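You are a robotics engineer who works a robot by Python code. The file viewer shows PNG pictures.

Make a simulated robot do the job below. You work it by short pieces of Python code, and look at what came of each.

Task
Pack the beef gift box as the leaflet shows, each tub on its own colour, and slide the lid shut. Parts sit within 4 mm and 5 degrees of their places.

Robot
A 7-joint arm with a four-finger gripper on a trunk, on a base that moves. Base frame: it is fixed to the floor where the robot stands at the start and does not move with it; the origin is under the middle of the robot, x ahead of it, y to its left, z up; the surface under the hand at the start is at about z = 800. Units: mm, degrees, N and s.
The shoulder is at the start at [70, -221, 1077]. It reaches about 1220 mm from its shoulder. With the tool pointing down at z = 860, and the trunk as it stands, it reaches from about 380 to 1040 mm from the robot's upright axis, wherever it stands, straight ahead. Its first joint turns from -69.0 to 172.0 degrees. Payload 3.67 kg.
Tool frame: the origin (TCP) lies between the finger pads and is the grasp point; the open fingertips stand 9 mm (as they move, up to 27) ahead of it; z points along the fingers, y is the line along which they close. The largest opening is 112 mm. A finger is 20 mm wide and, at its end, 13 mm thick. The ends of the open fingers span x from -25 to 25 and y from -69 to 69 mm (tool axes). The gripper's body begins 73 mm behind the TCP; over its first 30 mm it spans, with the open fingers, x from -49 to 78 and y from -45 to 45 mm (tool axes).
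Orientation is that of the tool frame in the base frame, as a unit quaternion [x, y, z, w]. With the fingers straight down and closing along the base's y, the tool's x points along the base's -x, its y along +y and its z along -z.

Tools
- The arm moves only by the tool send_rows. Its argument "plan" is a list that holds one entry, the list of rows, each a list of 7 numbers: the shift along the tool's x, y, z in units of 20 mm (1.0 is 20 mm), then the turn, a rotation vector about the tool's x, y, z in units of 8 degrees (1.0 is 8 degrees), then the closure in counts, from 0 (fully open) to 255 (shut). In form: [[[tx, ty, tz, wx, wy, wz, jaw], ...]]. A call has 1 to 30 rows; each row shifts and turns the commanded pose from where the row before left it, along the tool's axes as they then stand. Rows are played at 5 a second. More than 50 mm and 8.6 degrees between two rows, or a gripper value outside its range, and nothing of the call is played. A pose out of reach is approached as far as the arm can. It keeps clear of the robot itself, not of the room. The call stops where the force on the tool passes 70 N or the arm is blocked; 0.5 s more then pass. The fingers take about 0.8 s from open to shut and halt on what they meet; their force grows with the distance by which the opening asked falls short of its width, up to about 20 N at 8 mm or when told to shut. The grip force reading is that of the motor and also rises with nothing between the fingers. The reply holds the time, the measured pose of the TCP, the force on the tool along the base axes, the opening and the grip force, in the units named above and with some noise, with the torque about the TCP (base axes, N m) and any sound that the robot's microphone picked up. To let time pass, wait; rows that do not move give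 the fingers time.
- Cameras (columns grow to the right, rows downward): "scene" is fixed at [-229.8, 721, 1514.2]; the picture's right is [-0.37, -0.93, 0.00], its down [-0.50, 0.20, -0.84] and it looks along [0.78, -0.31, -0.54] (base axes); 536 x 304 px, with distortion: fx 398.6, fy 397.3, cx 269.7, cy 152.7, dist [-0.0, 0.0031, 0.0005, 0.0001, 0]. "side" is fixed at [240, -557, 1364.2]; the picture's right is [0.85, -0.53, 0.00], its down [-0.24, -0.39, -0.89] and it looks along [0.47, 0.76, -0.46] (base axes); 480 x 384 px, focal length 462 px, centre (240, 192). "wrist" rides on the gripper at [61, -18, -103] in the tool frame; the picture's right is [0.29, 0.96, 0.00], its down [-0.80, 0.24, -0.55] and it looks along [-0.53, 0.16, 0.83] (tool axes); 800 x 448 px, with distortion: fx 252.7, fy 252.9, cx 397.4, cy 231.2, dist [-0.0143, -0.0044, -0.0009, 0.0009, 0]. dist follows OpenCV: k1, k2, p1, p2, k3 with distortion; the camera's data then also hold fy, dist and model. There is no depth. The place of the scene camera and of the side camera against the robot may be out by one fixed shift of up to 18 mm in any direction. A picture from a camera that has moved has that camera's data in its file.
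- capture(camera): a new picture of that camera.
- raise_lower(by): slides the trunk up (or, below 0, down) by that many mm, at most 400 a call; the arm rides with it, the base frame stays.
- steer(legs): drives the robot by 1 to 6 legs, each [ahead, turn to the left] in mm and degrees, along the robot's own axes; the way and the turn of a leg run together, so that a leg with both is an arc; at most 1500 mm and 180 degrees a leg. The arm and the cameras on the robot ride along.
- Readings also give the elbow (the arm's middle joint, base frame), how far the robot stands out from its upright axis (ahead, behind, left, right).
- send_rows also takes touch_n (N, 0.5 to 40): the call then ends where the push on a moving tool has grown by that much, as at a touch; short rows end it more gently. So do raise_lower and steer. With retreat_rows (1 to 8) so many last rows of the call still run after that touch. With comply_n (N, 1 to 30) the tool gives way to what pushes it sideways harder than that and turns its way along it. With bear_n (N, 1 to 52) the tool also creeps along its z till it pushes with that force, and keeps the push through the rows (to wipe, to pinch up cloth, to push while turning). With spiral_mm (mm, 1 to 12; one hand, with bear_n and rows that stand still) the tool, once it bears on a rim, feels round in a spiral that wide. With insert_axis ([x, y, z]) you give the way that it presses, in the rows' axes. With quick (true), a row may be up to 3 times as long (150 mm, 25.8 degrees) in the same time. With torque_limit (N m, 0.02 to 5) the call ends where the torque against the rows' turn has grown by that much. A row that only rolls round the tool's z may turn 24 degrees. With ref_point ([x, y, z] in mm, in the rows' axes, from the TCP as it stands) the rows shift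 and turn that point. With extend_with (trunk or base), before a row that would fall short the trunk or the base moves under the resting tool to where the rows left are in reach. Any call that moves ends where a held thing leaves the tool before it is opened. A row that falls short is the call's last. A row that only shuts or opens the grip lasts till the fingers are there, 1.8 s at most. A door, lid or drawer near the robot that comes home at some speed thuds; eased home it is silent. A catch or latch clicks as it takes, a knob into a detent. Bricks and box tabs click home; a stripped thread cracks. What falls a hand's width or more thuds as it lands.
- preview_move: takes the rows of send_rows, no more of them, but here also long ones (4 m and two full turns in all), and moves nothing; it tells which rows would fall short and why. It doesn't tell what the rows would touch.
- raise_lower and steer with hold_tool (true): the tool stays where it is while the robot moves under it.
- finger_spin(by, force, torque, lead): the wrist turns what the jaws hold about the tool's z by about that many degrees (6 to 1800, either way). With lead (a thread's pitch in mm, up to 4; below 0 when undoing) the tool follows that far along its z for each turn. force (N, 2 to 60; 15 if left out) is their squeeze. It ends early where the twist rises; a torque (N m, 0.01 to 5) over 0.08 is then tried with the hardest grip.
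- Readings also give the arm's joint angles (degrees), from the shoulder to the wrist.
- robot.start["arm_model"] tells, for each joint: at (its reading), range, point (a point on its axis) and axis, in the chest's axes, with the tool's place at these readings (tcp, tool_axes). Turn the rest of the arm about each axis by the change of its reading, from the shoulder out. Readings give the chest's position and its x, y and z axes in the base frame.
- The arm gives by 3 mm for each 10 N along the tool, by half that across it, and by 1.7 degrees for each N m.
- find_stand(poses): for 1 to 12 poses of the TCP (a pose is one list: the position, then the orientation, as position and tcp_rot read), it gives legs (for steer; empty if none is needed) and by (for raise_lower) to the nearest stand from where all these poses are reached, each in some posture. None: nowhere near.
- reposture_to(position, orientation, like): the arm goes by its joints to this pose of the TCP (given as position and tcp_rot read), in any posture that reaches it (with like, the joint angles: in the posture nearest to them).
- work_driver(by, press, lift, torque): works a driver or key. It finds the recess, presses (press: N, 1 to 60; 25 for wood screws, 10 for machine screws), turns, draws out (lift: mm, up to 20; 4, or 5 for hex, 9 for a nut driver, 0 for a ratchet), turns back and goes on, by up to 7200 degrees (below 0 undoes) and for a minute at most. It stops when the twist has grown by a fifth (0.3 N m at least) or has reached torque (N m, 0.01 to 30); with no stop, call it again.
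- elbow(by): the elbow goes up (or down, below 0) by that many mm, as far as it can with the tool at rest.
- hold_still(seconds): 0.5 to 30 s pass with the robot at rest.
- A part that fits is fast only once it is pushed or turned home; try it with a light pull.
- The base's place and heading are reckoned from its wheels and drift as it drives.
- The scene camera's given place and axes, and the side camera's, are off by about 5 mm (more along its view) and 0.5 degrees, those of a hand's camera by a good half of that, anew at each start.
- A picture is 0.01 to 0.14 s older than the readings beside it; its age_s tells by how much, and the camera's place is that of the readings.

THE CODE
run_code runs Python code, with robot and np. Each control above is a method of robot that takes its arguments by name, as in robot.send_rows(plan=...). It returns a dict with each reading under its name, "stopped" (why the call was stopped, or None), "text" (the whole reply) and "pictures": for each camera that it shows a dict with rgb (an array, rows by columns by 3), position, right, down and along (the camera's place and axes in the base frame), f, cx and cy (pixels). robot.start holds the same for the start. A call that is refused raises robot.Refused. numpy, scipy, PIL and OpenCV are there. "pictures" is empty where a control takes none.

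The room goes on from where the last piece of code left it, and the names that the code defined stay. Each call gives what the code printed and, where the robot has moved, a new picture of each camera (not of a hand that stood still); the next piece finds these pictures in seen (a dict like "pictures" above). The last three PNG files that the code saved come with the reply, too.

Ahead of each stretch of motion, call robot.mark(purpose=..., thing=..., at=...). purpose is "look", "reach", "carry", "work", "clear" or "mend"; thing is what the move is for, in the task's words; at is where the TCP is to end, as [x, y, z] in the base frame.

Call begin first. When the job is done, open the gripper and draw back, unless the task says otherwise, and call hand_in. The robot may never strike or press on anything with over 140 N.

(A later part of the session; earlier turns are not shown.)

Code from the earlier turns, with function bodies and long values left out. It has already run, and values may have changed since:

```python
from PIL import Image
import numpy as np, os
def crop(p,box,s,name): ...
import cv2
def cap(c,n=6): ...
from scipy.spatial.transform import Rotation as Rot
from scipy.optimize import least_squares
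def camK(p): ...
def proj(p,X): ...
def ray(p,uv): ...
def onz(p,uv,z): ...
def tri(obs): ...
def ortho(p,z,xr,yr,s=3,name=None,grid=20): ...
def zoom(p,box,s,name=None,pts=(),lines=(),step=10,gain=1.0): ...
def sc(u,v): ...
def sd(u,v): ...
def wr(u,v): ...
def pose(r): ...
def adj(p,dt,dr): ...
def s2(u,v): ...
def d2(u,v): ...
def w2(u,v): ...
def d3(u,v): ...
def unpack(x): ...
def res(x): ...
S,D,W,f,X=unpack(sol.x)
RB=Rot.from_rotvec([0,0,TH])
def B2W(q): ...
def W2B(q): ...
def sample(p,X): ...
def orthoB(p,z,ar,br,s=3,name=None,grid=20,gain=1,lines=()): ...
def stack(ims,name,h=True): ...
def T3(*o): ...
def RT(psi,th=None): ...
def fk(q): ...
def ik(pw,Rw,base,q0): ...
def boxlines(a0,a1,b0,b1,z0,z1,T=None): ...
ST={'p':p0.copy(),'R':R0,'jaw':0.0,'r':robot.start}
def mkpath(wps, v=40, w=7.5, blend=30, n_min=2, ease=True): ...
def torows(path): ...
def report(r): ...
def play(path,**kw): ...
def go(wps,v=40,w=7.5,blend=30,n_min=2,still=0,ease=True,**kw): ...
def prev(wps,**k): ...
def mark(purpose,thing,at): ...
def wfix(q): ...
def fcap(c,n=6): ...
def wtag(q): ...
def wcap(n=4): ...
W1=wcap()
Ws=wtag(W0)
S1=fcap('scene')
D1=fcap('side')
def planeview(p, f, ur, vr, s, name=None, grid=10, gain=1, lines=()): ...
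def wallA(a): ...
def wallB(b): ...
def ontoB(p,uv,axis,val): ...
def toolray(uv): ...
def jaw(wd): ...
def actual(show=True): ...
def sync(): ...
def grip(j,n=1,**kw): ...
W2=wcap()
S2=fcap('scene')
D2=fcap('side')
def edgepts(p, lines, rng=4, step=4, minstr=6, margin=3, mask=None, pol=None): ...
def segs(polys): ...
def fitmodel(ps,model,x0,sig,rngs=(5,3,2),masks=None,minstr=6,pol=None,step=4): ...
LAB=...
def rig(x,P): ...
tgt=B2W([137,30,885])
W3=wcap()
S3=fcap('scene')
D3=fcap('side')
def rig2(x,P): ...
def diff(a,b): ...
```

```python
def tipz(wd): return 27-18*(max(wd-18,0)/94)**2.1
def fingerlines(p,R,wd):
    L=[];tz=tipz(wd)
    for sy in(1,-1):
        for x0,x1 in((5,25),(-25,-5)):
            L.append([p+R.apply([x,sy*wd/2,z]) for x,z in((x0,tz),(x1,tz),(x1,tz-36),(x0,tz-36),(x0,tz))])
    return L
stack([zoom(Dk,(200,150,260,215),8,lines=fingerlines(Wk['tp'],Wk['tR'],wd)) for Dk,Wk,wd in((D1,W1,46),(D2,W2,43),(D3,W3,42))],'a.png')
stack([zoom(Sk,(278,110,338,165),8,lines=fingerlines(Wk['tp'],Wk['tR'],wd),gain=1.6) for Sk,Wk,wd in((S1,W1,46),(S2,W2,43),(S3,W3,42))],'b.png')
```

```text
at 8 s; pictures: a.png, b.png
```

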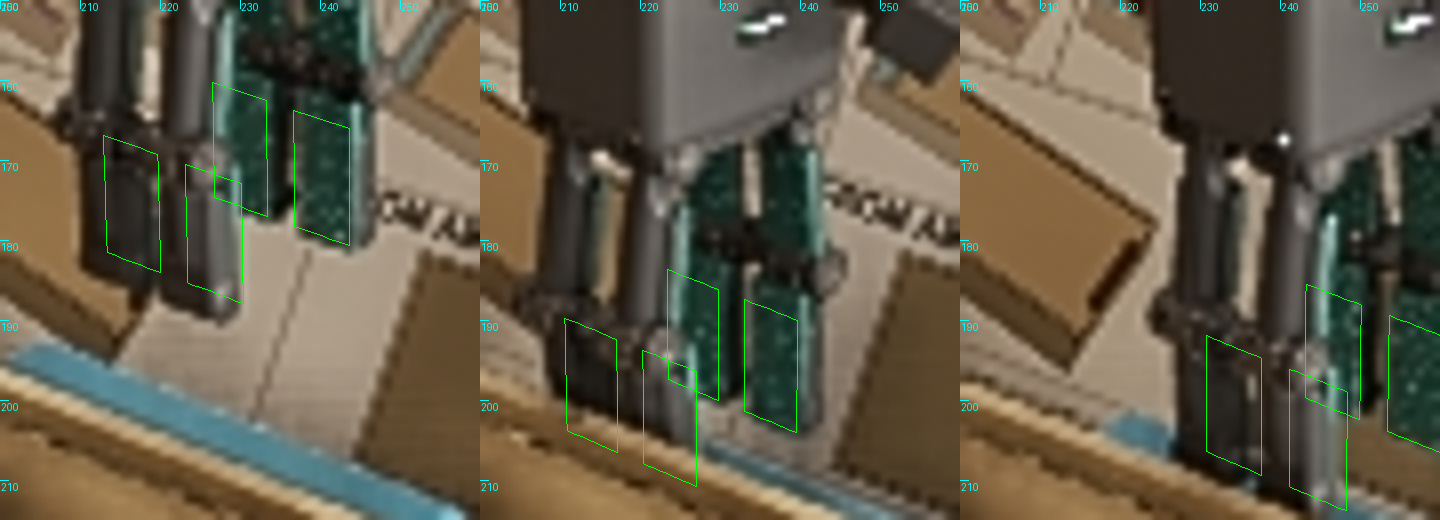

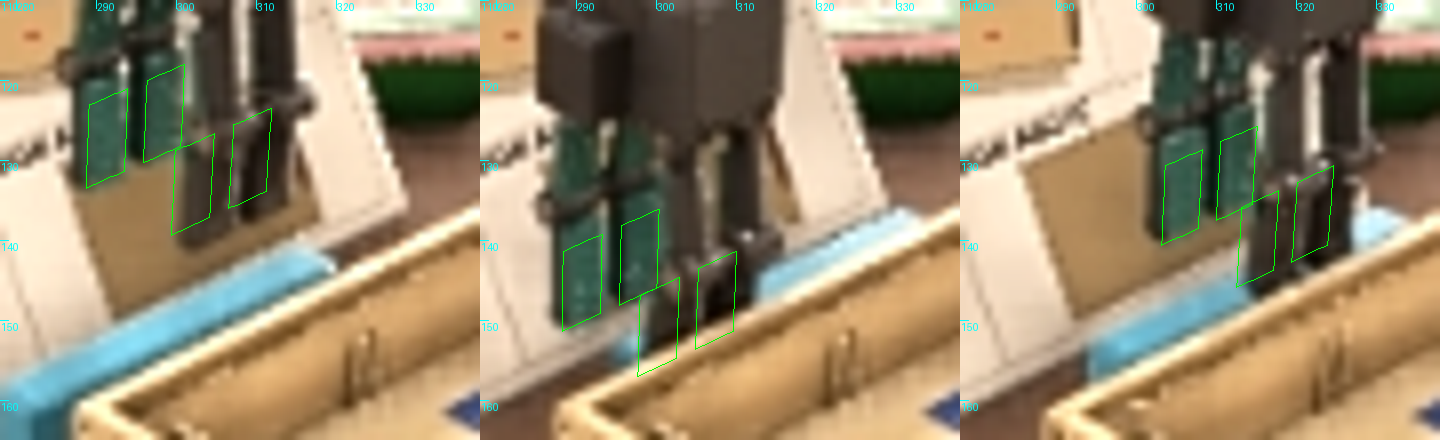

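```python
sync()
tgt=B2W([133.2,28.3,858.5])
mark('reach','ice pack',tgt)
r=go([(B2W([133.4,28.5,875]),RT(88.8),jaw(37)),(tgt,RT(88.8),jaw(37))],v=10,blend=4,still=2,touch_n=5)
actual()
W4=wcap(); print(fitmodel([W4],lambda x:segs([rig(x,P) for P in LAB]),[-4,-1,0,0,0,0],[5,5,5,1,1,1],rngs=(8,4,2)))
orthoB(W4,838,(95,175),(-70,130),7,'a.png',grid=10)
```

```text
t 9.2 B [131.69  28.69 857.5 ] err [-1.51  0.39 -1.  ] rot [-0.07  0.51  0.03] F [-0.35 -0.41 -0.4 ] T [-0.01 -0.01  0.01] w 37.2 ff 0.2 stop None
    mean force: [-0.09, -0.05, -0.07] | joint angles: [126.8, -7.7, 41.4, 88.3, -37.2, -50.9, -49.3] | joints allow a turn about the tool's z of: [60.0, -140.0]
ACT B [132.51  28.85 859.39] psi 88.68 z lean(a,b) deg [-0.42 -0.03] vs cmd [-0.69  0.55  0.89] [-0.03  0.42 -0.12]
fit n 219 med 0.19 inl 0.83
[-2.47 -0.09 -1.01  0.14  0.31 -0.04]
at 9 s; pictures: scene, wrist, side, a.png
```

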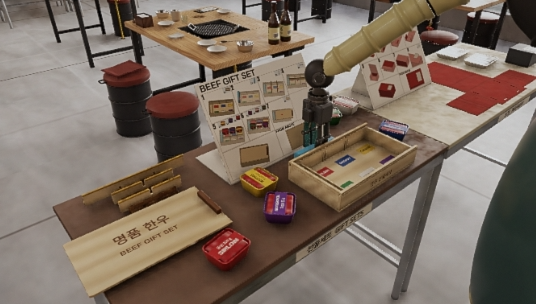

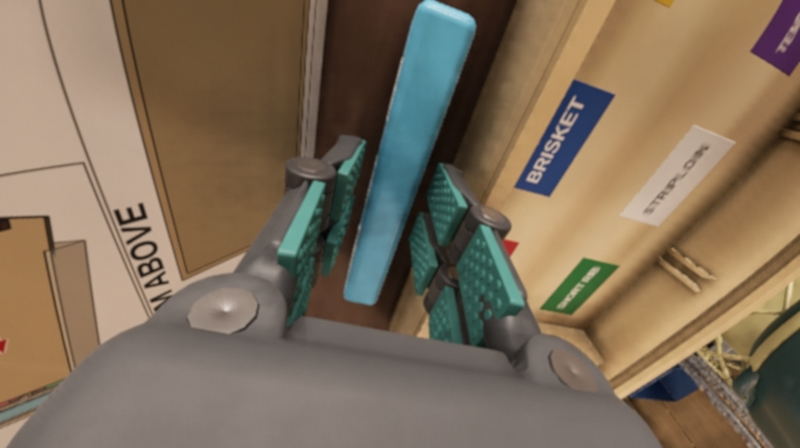

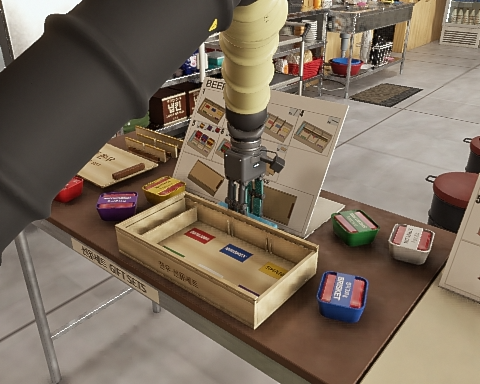

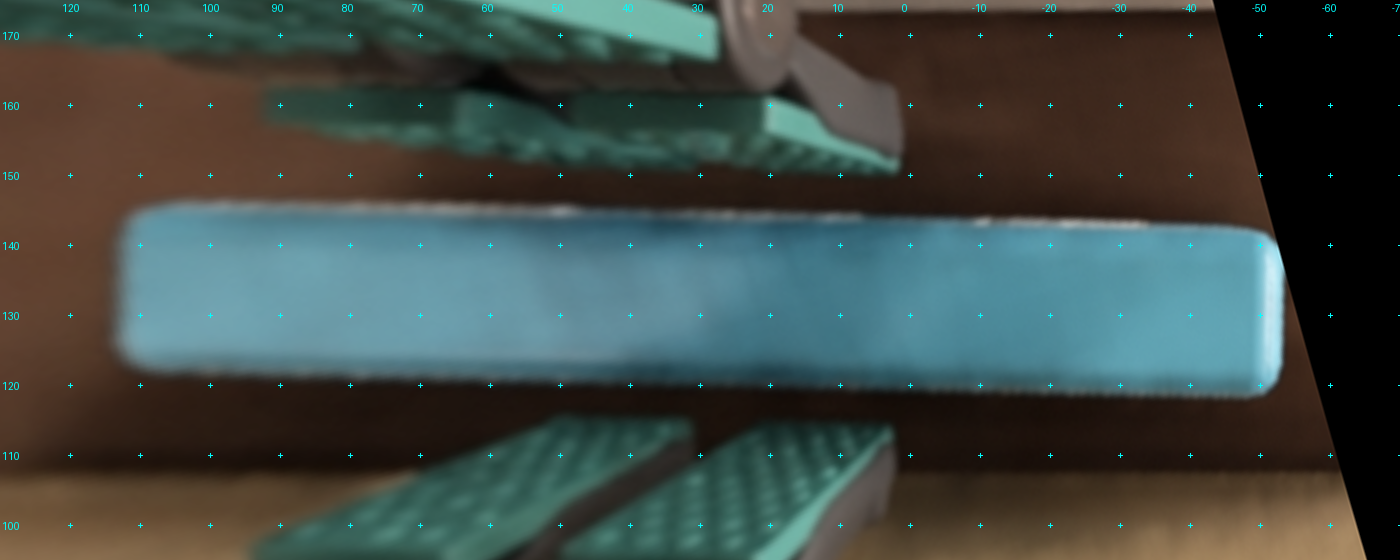

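```python
mark('reach','ice pack',ST['p'])
r=grip(jaw(12))
Wg=wcap(); actual()
if r['width']>18:
    tgt=B2W([-4,154,930])
    mark('carry','ice pack',tgt)
    r=go([(B2W([133.5,29,935]),RT(88.8),jaw(12)),(B2W([70,90,950]),RT(45),jaw(12)),(tgt,RT(0),jaw(12))],v=30,w=7,blend=20,still=3)
    actual()
    W5=wcap(); print(fitmodel([W5],lambda x:segs([rig(x,P) for P in LAB]),[-4,-1,0,0,0,0],[5,5,5,1,1,1],rngs=(8,4,2)))
    Image.fromarray(W5['rgb']).resize((1600,896),Image.BICUBIC).save('a.png')
```

```text
t 9.8 B [131.79  28.34 857.5 ] err [-1.41  0.04 -1.  ] rot [ 0.35  0.1  -0.04] F [-0.89 -0.12  1.7 ] T [-0.04  0.01  0.  ] w 24.2 ff 20.4 stop None
    mean force: [-0.06, -0.31, 0.24] | joint angles: [126.9, -7.4, 41.4, 88.6, -37.3, -50.4, -49.3] | joints allow a turn about the tool's z of: [60.0, -140.0]
ACT B [132.87  28.52 859.55] psi 88.72 z lean(a,b) deg [-0.02  0.32] vs cmd [-0.33  0.22  1.05] [ 0.32  0.02 -0.08]
t 13.9 B [ -3.88 153.53 929.5 ] err [ 0.12 -0.47 -0.5 ] rot [-0.09  0.13  0.21] F [-0.03 -0.09 -0.9 ] T [-0.03  0.01 -0.01] w 24.2 ff 19.1 stop None
    mean force: [-0.28, 0.13, -1.17] | joint angles: [142.0, -13.3, 49.9, 102.0, -29.0, -47.0, 49.6] | joints allow a turn about the tool's z of: [0.0, -250.0]
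ACT B [ -5.14 152.96 931.93] psi 0.11 z lean(a,b) deg [ 0.01 -0.26] vs cmd [-1.14 -1.04  1.93] [-0.26 -0.01  0.11]
fit n 271 med 0.18 inl 0.87
[-4.73 -0.17  1.38  0.18  0.06  0.28]
at 14 s; pictures: scene, wrist, side, a.png
```

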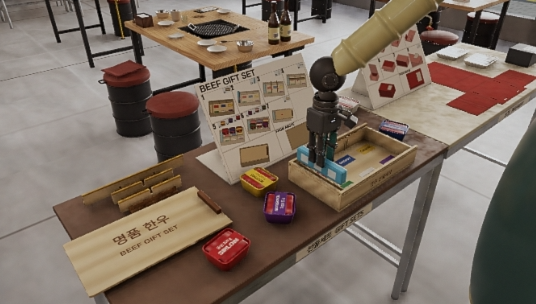

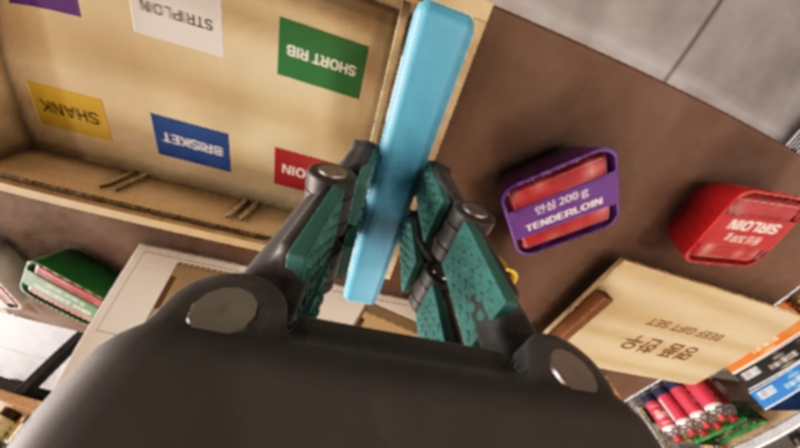

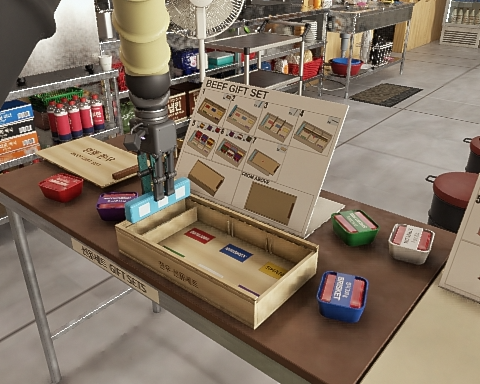

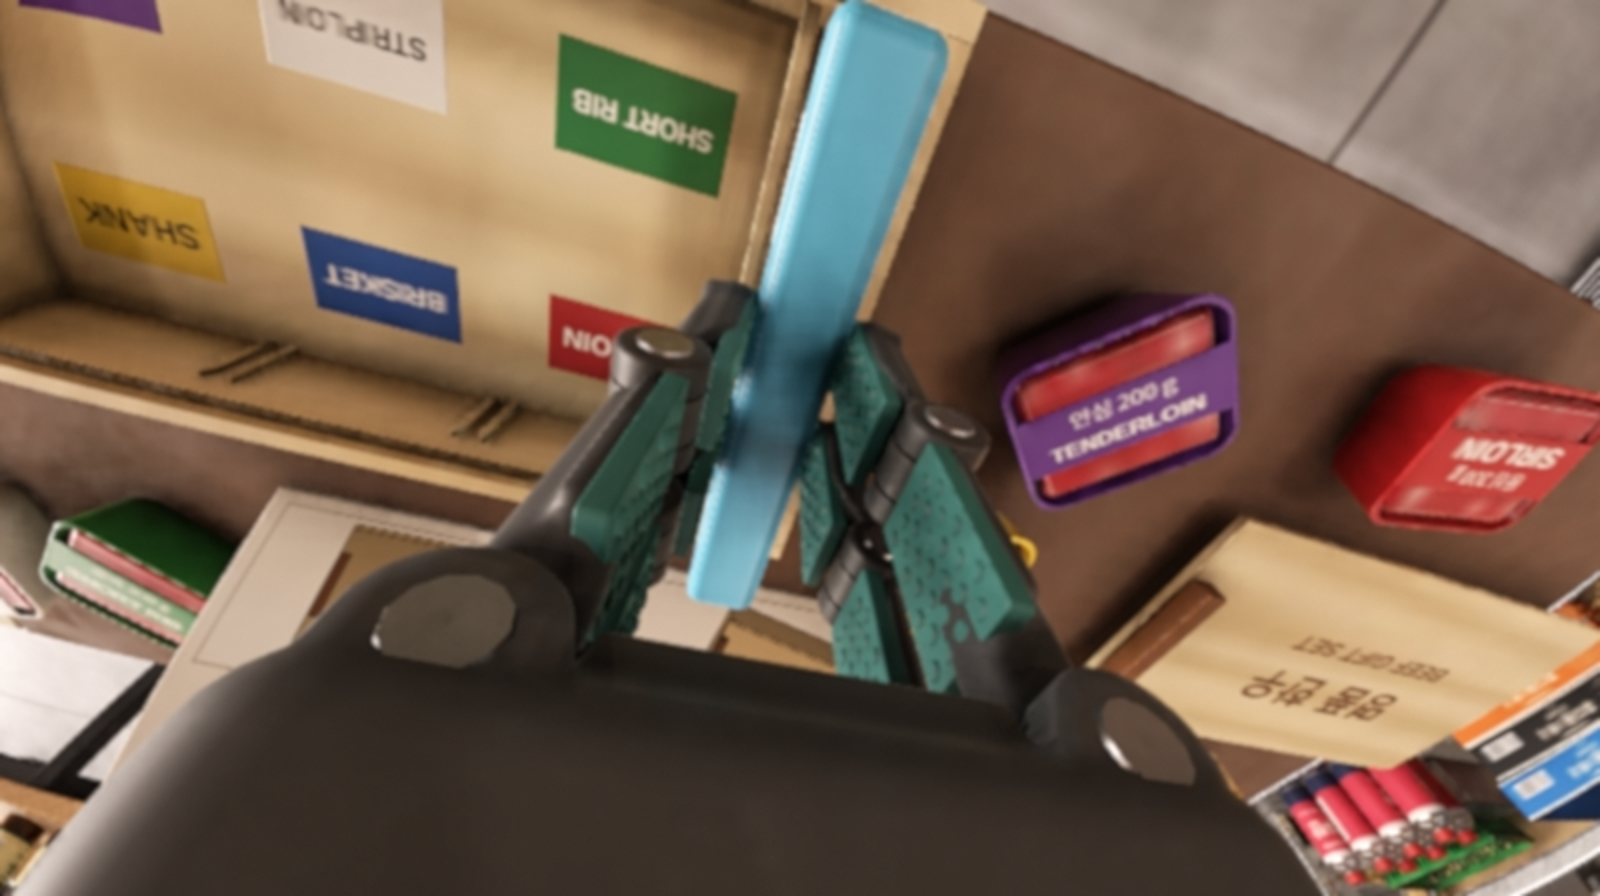

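```python
S5=fcap('scene'); D5=fcap('side')
def relcam(q,x):
    # camera data as if the box (fit x) stood at the B frame's origin
    R=RB*Rot.from_rotvec(np.radians(x[3:6])).inv()*RB.inv()
    def T(P): return B2W(Rot.from_rotvec(np.radians(x[3:6])).inv().apply(W2B(P)-[0,0,830]-x[:3])+[0,0,830])
    o=dict(q); o['position']=T(q['position'])
    for k in('right','down','along'): o[k]=R.apply(q[k])
    if 'tp' in q: o['tp']=T(q['tp']); o['tR']=R*q['tR']
    return o
def showtool(q):
    zax=RB.inv().apply(q['tR'].apply([0,0,1])); yax=RB.inv().apply(q['tR'].apply([0,1,0]))
    print('tool in box frame',W2B(q['tp']),'psi %.2f'%np.degrees(np.arctan2(-yax[0],yax[1])),'lean',np.degrees(zax[:2]))
x5=fitmodel([W5],lambda x:segs([rig(x,P) for P in LAB]),[-4,-1,0,0,0,0],[5,5,3,.3,.3,1],rngs=(8,4,2))
W5r=relcam(W5,x5); showtool(W5r)
stack([orthoB(W5r,841,(-100,100),(110,200),6,grid=10),orthoB(W5r,864.6,(-100,100),(110,200),6,grid=10)],'a.png')
def toolT(q): return lambda P:q['tp']+q['tR'].apply(P)
L=boxlines(-84.5,82.5,-12,12,17.5,56.5,T=toolT(W5))
stack([zoom(D5,(110,160,210,250),7,lines=L),zoom(S5,(285,130,365,200),9,lines=L,gain=1.3)],'b.png')
planeview(W5r,wallA(90.5),(100,-190),(795,880),5,'c.png')
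```

```text
fit n 269 med 0.18 inl 0.88
tool in box frame [  0.24 153.46 930.08] psi -0.17 lean [ 0.07 -0.45]
at 14 s; pictures: a.png, b.png, c.png
```

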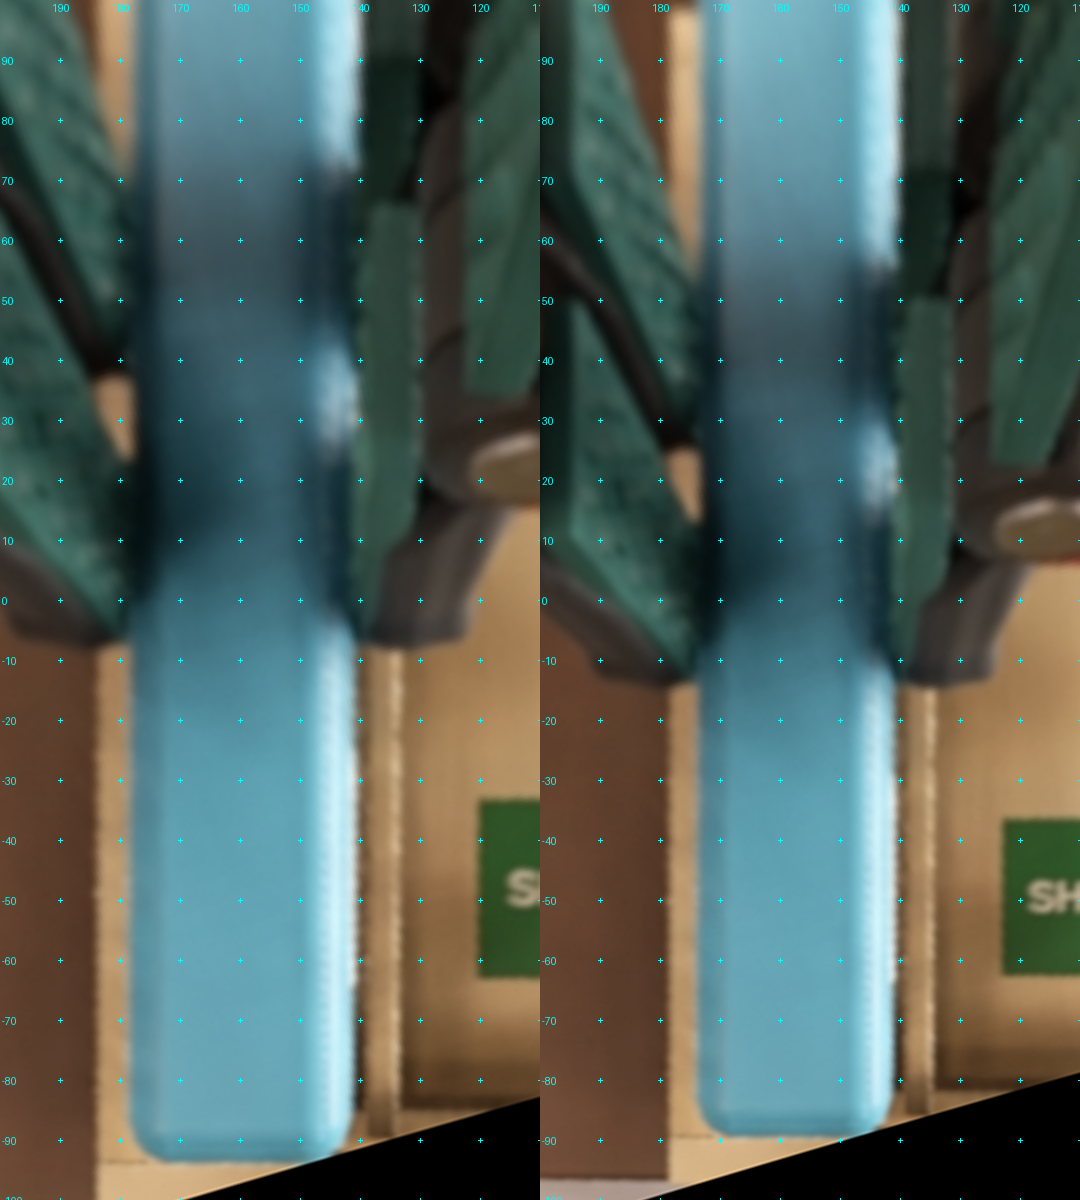

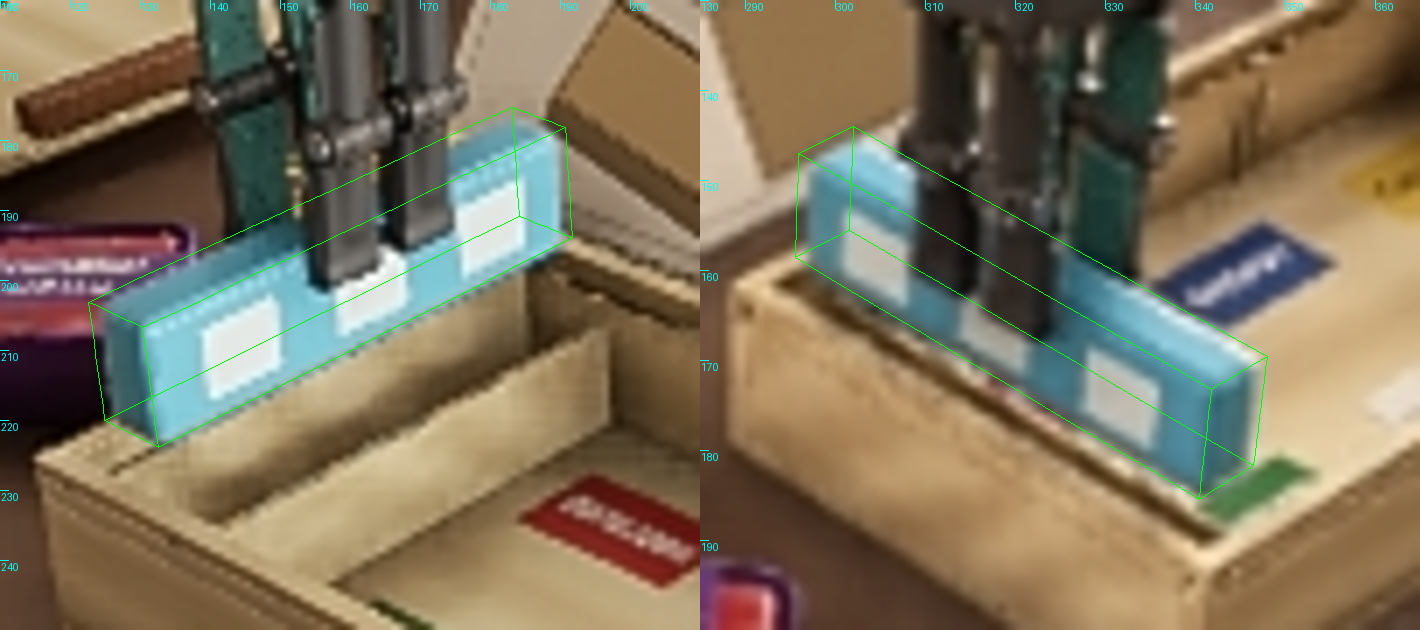

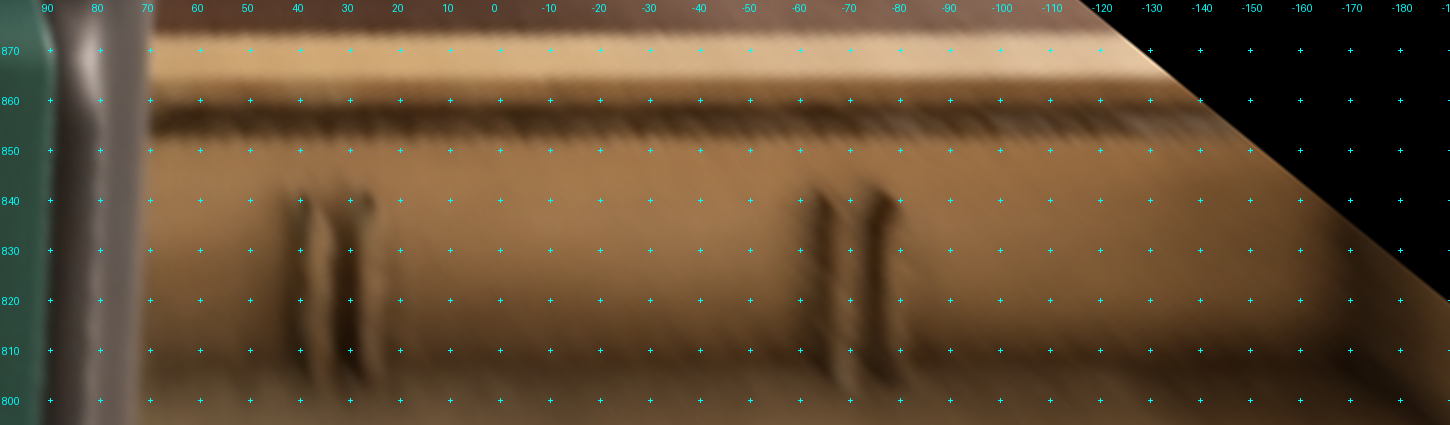

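```python
def dB(d): return ST['p']+RB.apply(d)
tgt=dB([-1.2,1.3,-37.6])
mark('carry','ice pack',tgt)
r=go([(dB([-1.2,1.3,-8]),RT(0.15),jaw(12)),(tgt,RT(0.15),jaw(12))],v=8,blend=3,still=1,touch_n=3)
actual()
W6=wcap(); x6=fitmodel([W6],lambda x:segs([rig(x,P) for P in LAB]),[-4,-1,0,0,0,0],[5,5,3,.3,.3,1],rngs=(8,4,2)); print(x6)
W6r=relcam(W6,x6); showtool(W6r)
```

```text
t 16.1 B [ -6.55 155.29 892.3 ] err [-1.35 -0.01 -0.1 ] rot [-0.09  0.13  0.18] F [ 0.06 -0.13 -1.  ] T [-0.01  0.03 -0.01] w 24.2 ff 20.0 stop None
    joint angles: [138.3, -13.8, 49.9, 102.6, -34.2, -45.0, 53.7] | joints allow a turn about the tool's z of: [10.0, -250.0]
ACT B [ -5.   155.23 892.23] psi 0.20 z lean(a,b) deg [-0.08 -0.28] vs cmd [ 0.2  -0.07 -0.17] [-0.28  0.08  0.05]
fit n 270 med 0.28 inl 0.83
[-2.97  0.15 -0.45  0.19  0.2   0.34]
tool in box frame [ -1.32 155.3  892.16] psi -0.15 lean [ 0.12 -0.47]
at 16 s; pictures: scene, wrist, side
```

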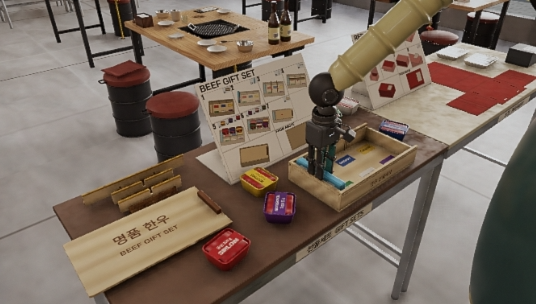

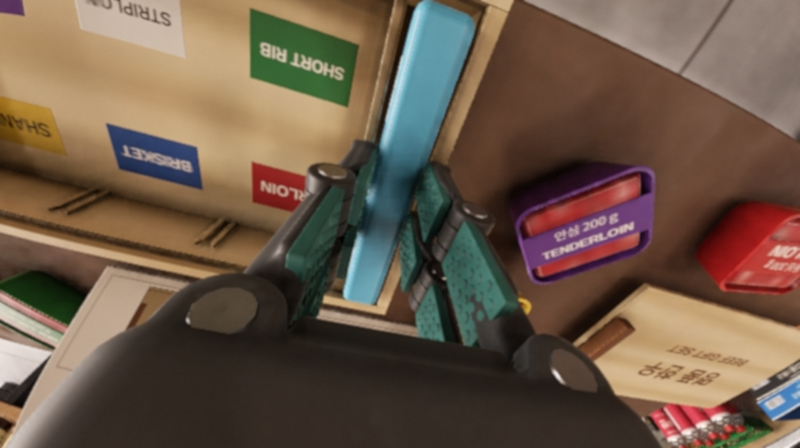

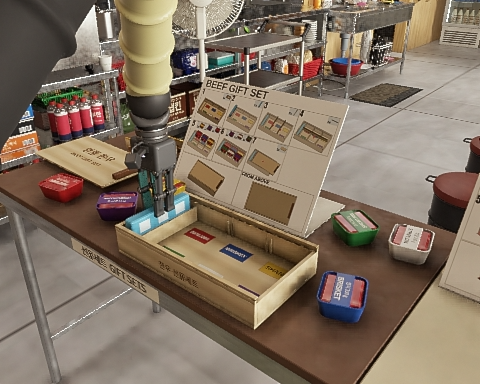

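```python
mark('clear','ice pack',ST['p'])
r=grip(jaw(34))
tgt=B2W([95,290,975])
mark('reach','cross divider',tgt)
r=go([(dB([0,0,35]),RT(2),jaw(34)),(tgt,RT(55),jaw(32))],v=35,w=7,blend=25)
actual()
W7=wcap(); S7=fcap('scene'); D7=fcap('side')
stack([zoom(D7,(110,180,210,260),7),zoom(S7,(280,140,360,210),9,gain=1.3)],'a.png')
```

```text
t 16.6 B [ -6.74 155.68 892.4 ] err [-1.54  0.38  0.  ] rot [-0.09  0.13  0.18] F [-1.05 -0.28  0.2 ] T [-0.04 -0.02  0.  ] w 33.6 ff 0.1 stop None
    mean force: [-0.13, 0.27, -0.45] | joint angles: [138.3, -13.9, 49.9, 102.6, -34.1, -45.0, 53.6] | joints allow a turn about the tool's z of: [10.0, -250.0]
t 19.2 B [ 95.05 290.58 975.6 ] err [0.05 0.58 0.6 ] rot [-0.15 -0.29  0.  ] F [-0.76 -0.37  1.  ] T [ 0.   -0.05  0.01] w 32.4 ff 0.0 stop None
    joint angles: [126.1, -20.3, 63.9, 73.7, -43.2, -68.9, 2.5] | joints allow a turn about the tool's z of: [0.0, -180.0]
ACT B [ 96.13 291.79 975.24] psi 54.98 z lean(a,b) deg [ 0.24 -0.14] vs cmd [1.13 1.79 0.24] [-0.14 -0.24 -0.02]
at 19 s; pictures: scene, wrist, side, a.png
```

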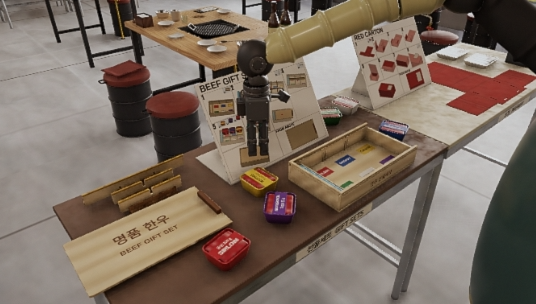

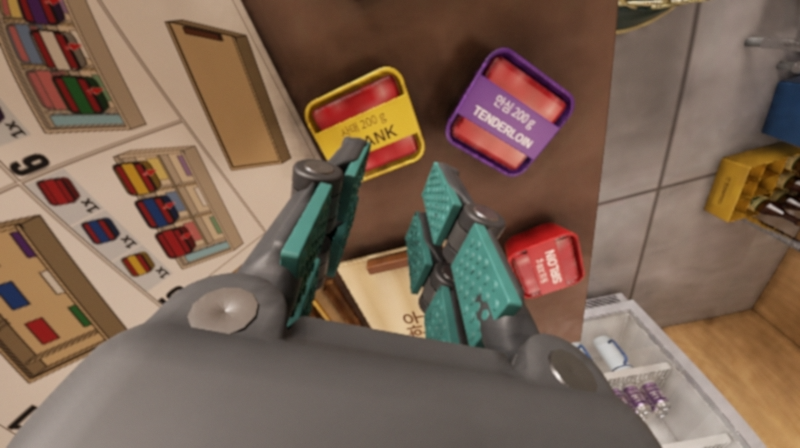

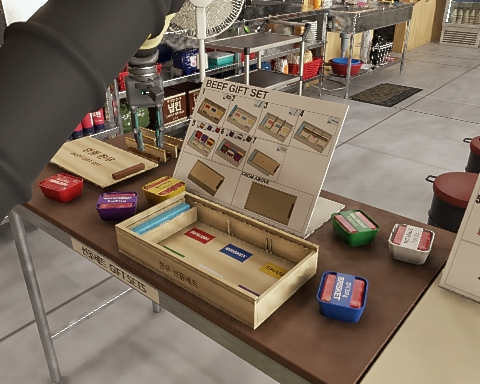

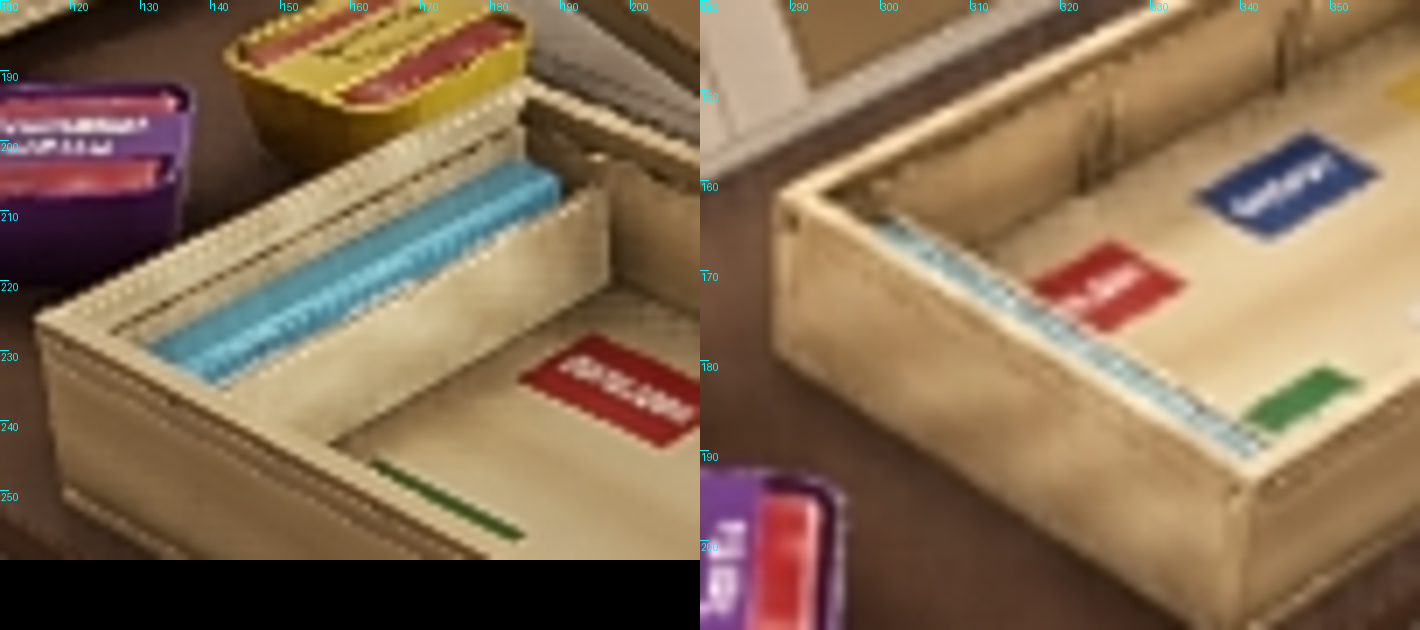

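```python
mark('reach','cross divider',ST['p'])
r=robot.steer(legs=[[0,57]],hold_tool=True); ST['r']=r
print(r['text']); report(r); actual()
W8=wcap(); S8=cap('scene'); D8=cap('side'); print(S8['position'],D8['position'])
S8=fcap('scene'); D8=fcap('side')
```

```text
time_s: 27.9
position: [590.8, 438.3, 973.8]
tcp_rot: [-0.611, 0.792, 0.003, -0.001]
force: [-0.5, -0.7, 0.1]
wrist_torque: [0.03, 0.02, 0.01]
width: 32.4
finger_force: 0.0
joint angles: [146.5, 36.2, 26.2, 111.0, -52.1, -60.0, 21.7]
elbow: [615.5, 10.0, 1415.4]
trunk travel left (down, up): [-525.0, 315.0]
robot x, y, heading: [3.9, -0.2, 58.1]
stands out: [752.0, 280.0, 300.0, 613.0]
chest position: [1.2, -0.6, 1076.7]
chest axes: [[0.5277, 0.8495, -0.0001], [-0.8495, 0.5277, 0.0008], [0.0008, -0.0003, 1.0]]
t 27.9 B [ 91.29 303.07 973.8 ] err [-3.71 13.07 -1.2 ] rot [0.29 0.22 1.4 ] F [-0.7 -0.5  0.1] T [0.03 0.01 0.01] w 32.4 ff 0.0 stop None
    joint angles: [146.5, 36.2, 26.2, 111.0, -52.1, -60.0, 21.7]
ACT B [ 91.13 303.52 976.57] psi 56.36 z lean(a,b) deg [-0.19  0.13] vs cmd [-3.87 13.52  1.57] [0.13 0.19 1.36]
[-229.7  720.9 1514.2] [ 240.1 -557.2 1364.2]
at 28 s; pictures: scene, wrist, side
```

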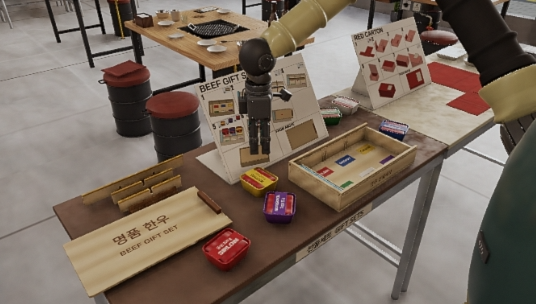

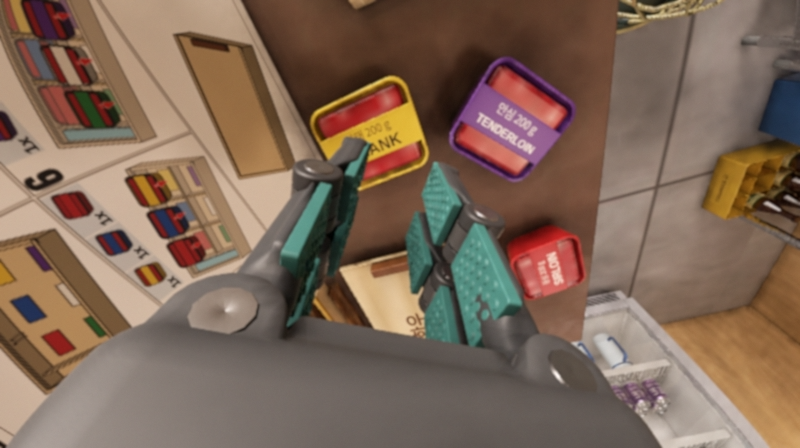

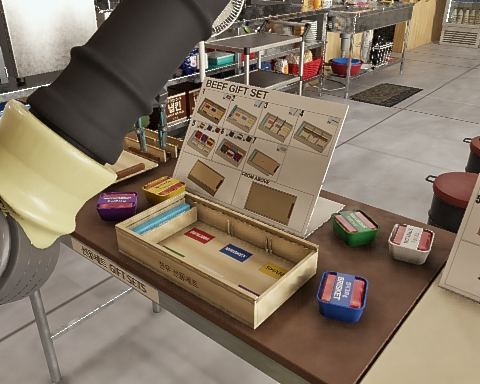

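```python
def rrect(L,Wd,r,n=3):
    P=[]
    for k,(sx,sy) in enumerate(((1,1),(-1,1),(-1,-1),(1,-1))):
        for t in np.linspace(0,np.pi/2,n+1)+k*np.pi/2: P.append([sx*(Wd/2-r)+r*np.cos(t),sy*(L/2-r)+r*np.sin(t)])
    return np.array(P+[P[0]])
def tubpoly(a,b,psi,z,L,Wd,r):
    P=rrect(L,Wd,r); P=np.c_[P,np.zeros(len(P))]
    return B2W(Rot.from_rotvec([0,0,np.radians(psi)]).apply(P)+[a,b,z])
W6r=relcam(W6,x6-np.array([-4.1,-1,0,0,0,.3])); W5w=relcam(W5,x5-np.array([-4.1,-1,0,0,0,.3]))
ims=[orthoB(q,848,(-80,170),(220,380),2.4,grid=20) for q in (W5w,W6r,W7,W8)]
stack(ims,'a.png')
ims=[orthoB(q,848,(-80,170),(220,380),2.4,grid=20,gain=1.3) for q in (S,D,Ws)]
stack(ims,'b.png')
```

```text
at 28 s; pictures: a.png, b.png
```

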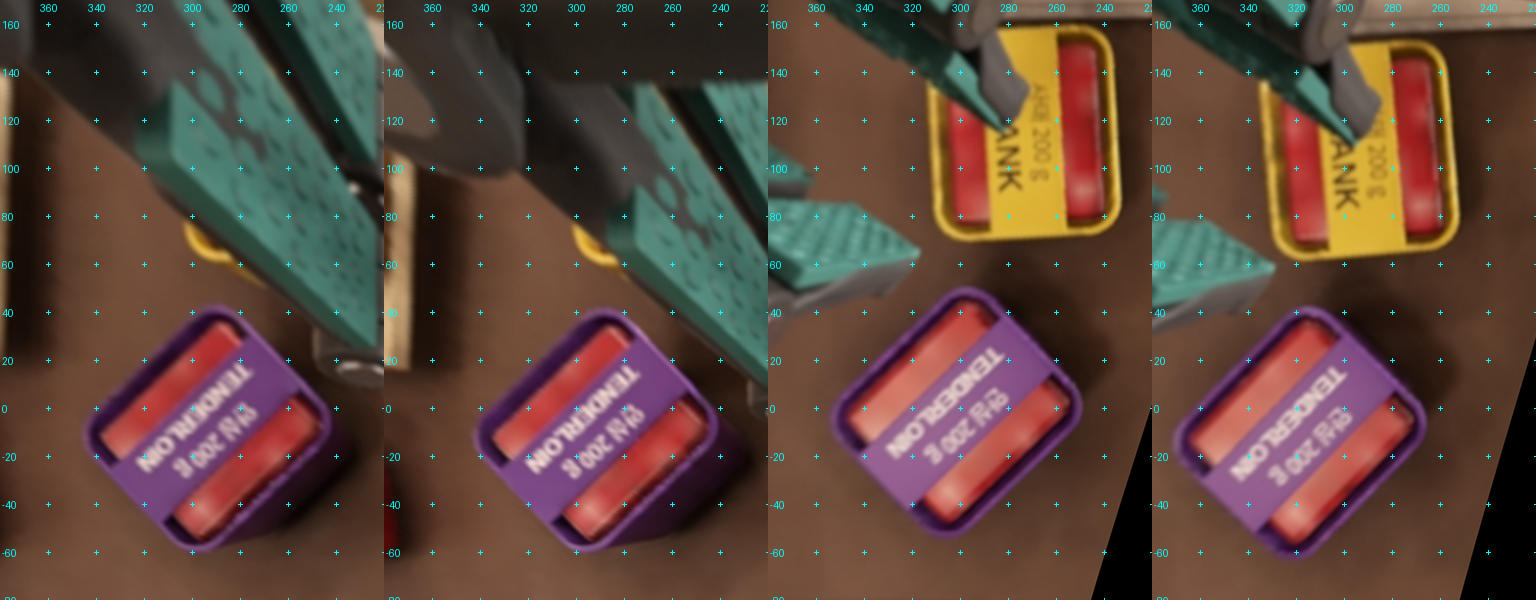

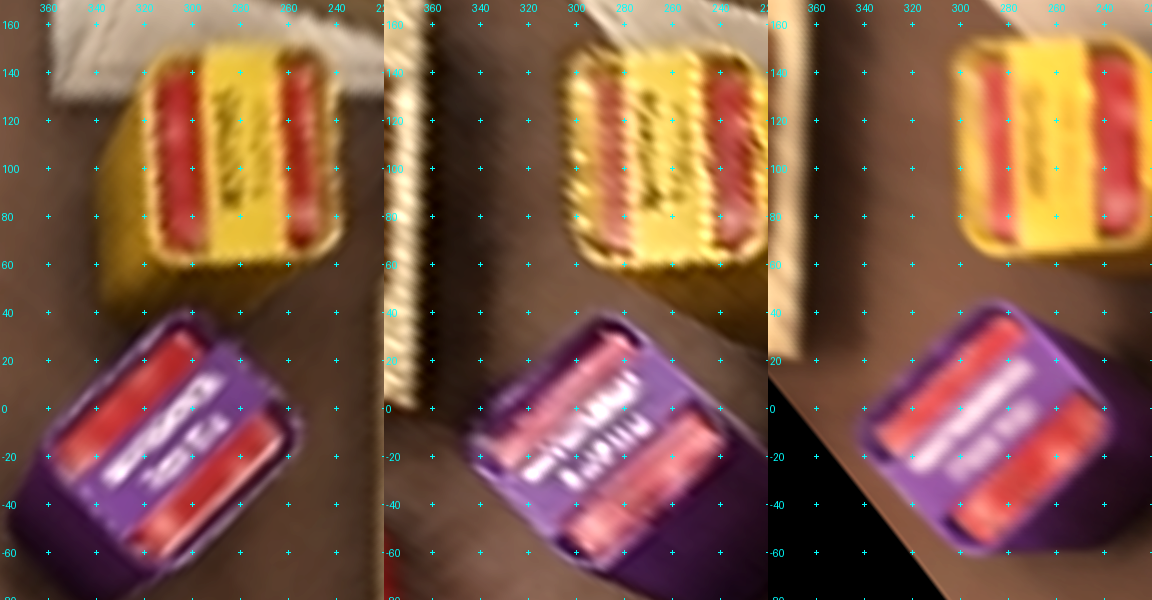

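```python
def tubfit(ps,a,b,psi,z=840.,L=90.,Wd=80.,r=14.,sig=(10,10,10,5,3,3,3),rngs=(5,3,2),masks=None,minstr=4):
    return fitmodel(ps,lambda x:segs([tubpoly(*x)]),[a,b,psi,z,L,Wd,r],sig,rngs=rngs,masks=masks,minstr=minstr,step=2)
ims=[orthoB(q,840,(-80,170),(220,380),2.2,grid=20) for q in (W5w,W6r,W7,W8)]
stack(ims,'a.png')
ims=[orthoB(q,840,(-80,170),(220,380),2.2,grid=20,gain=1.3) for q in (S,D,Ws)]
stack(ims,'b.png')
xp=tubfit([W5w,W6r,W7,S,D,Ws],-5,301,135,rngs=(3,2,2)); print(xp)
stack([zoom(W7,(435,35,585,185),4,lines=[tubpoly(*xp)]),zoom(W6r,(505,150,665,300),4,lines=[tubpoly(*xp)])],'c.png')
```

```text
fit n 366 med 0.3 inl 0.68
[ -4.17 299.57 133.7  838.2   79.46  79.18   6.67]
at 28 s; pictures: a.png, b.png, c.png
```

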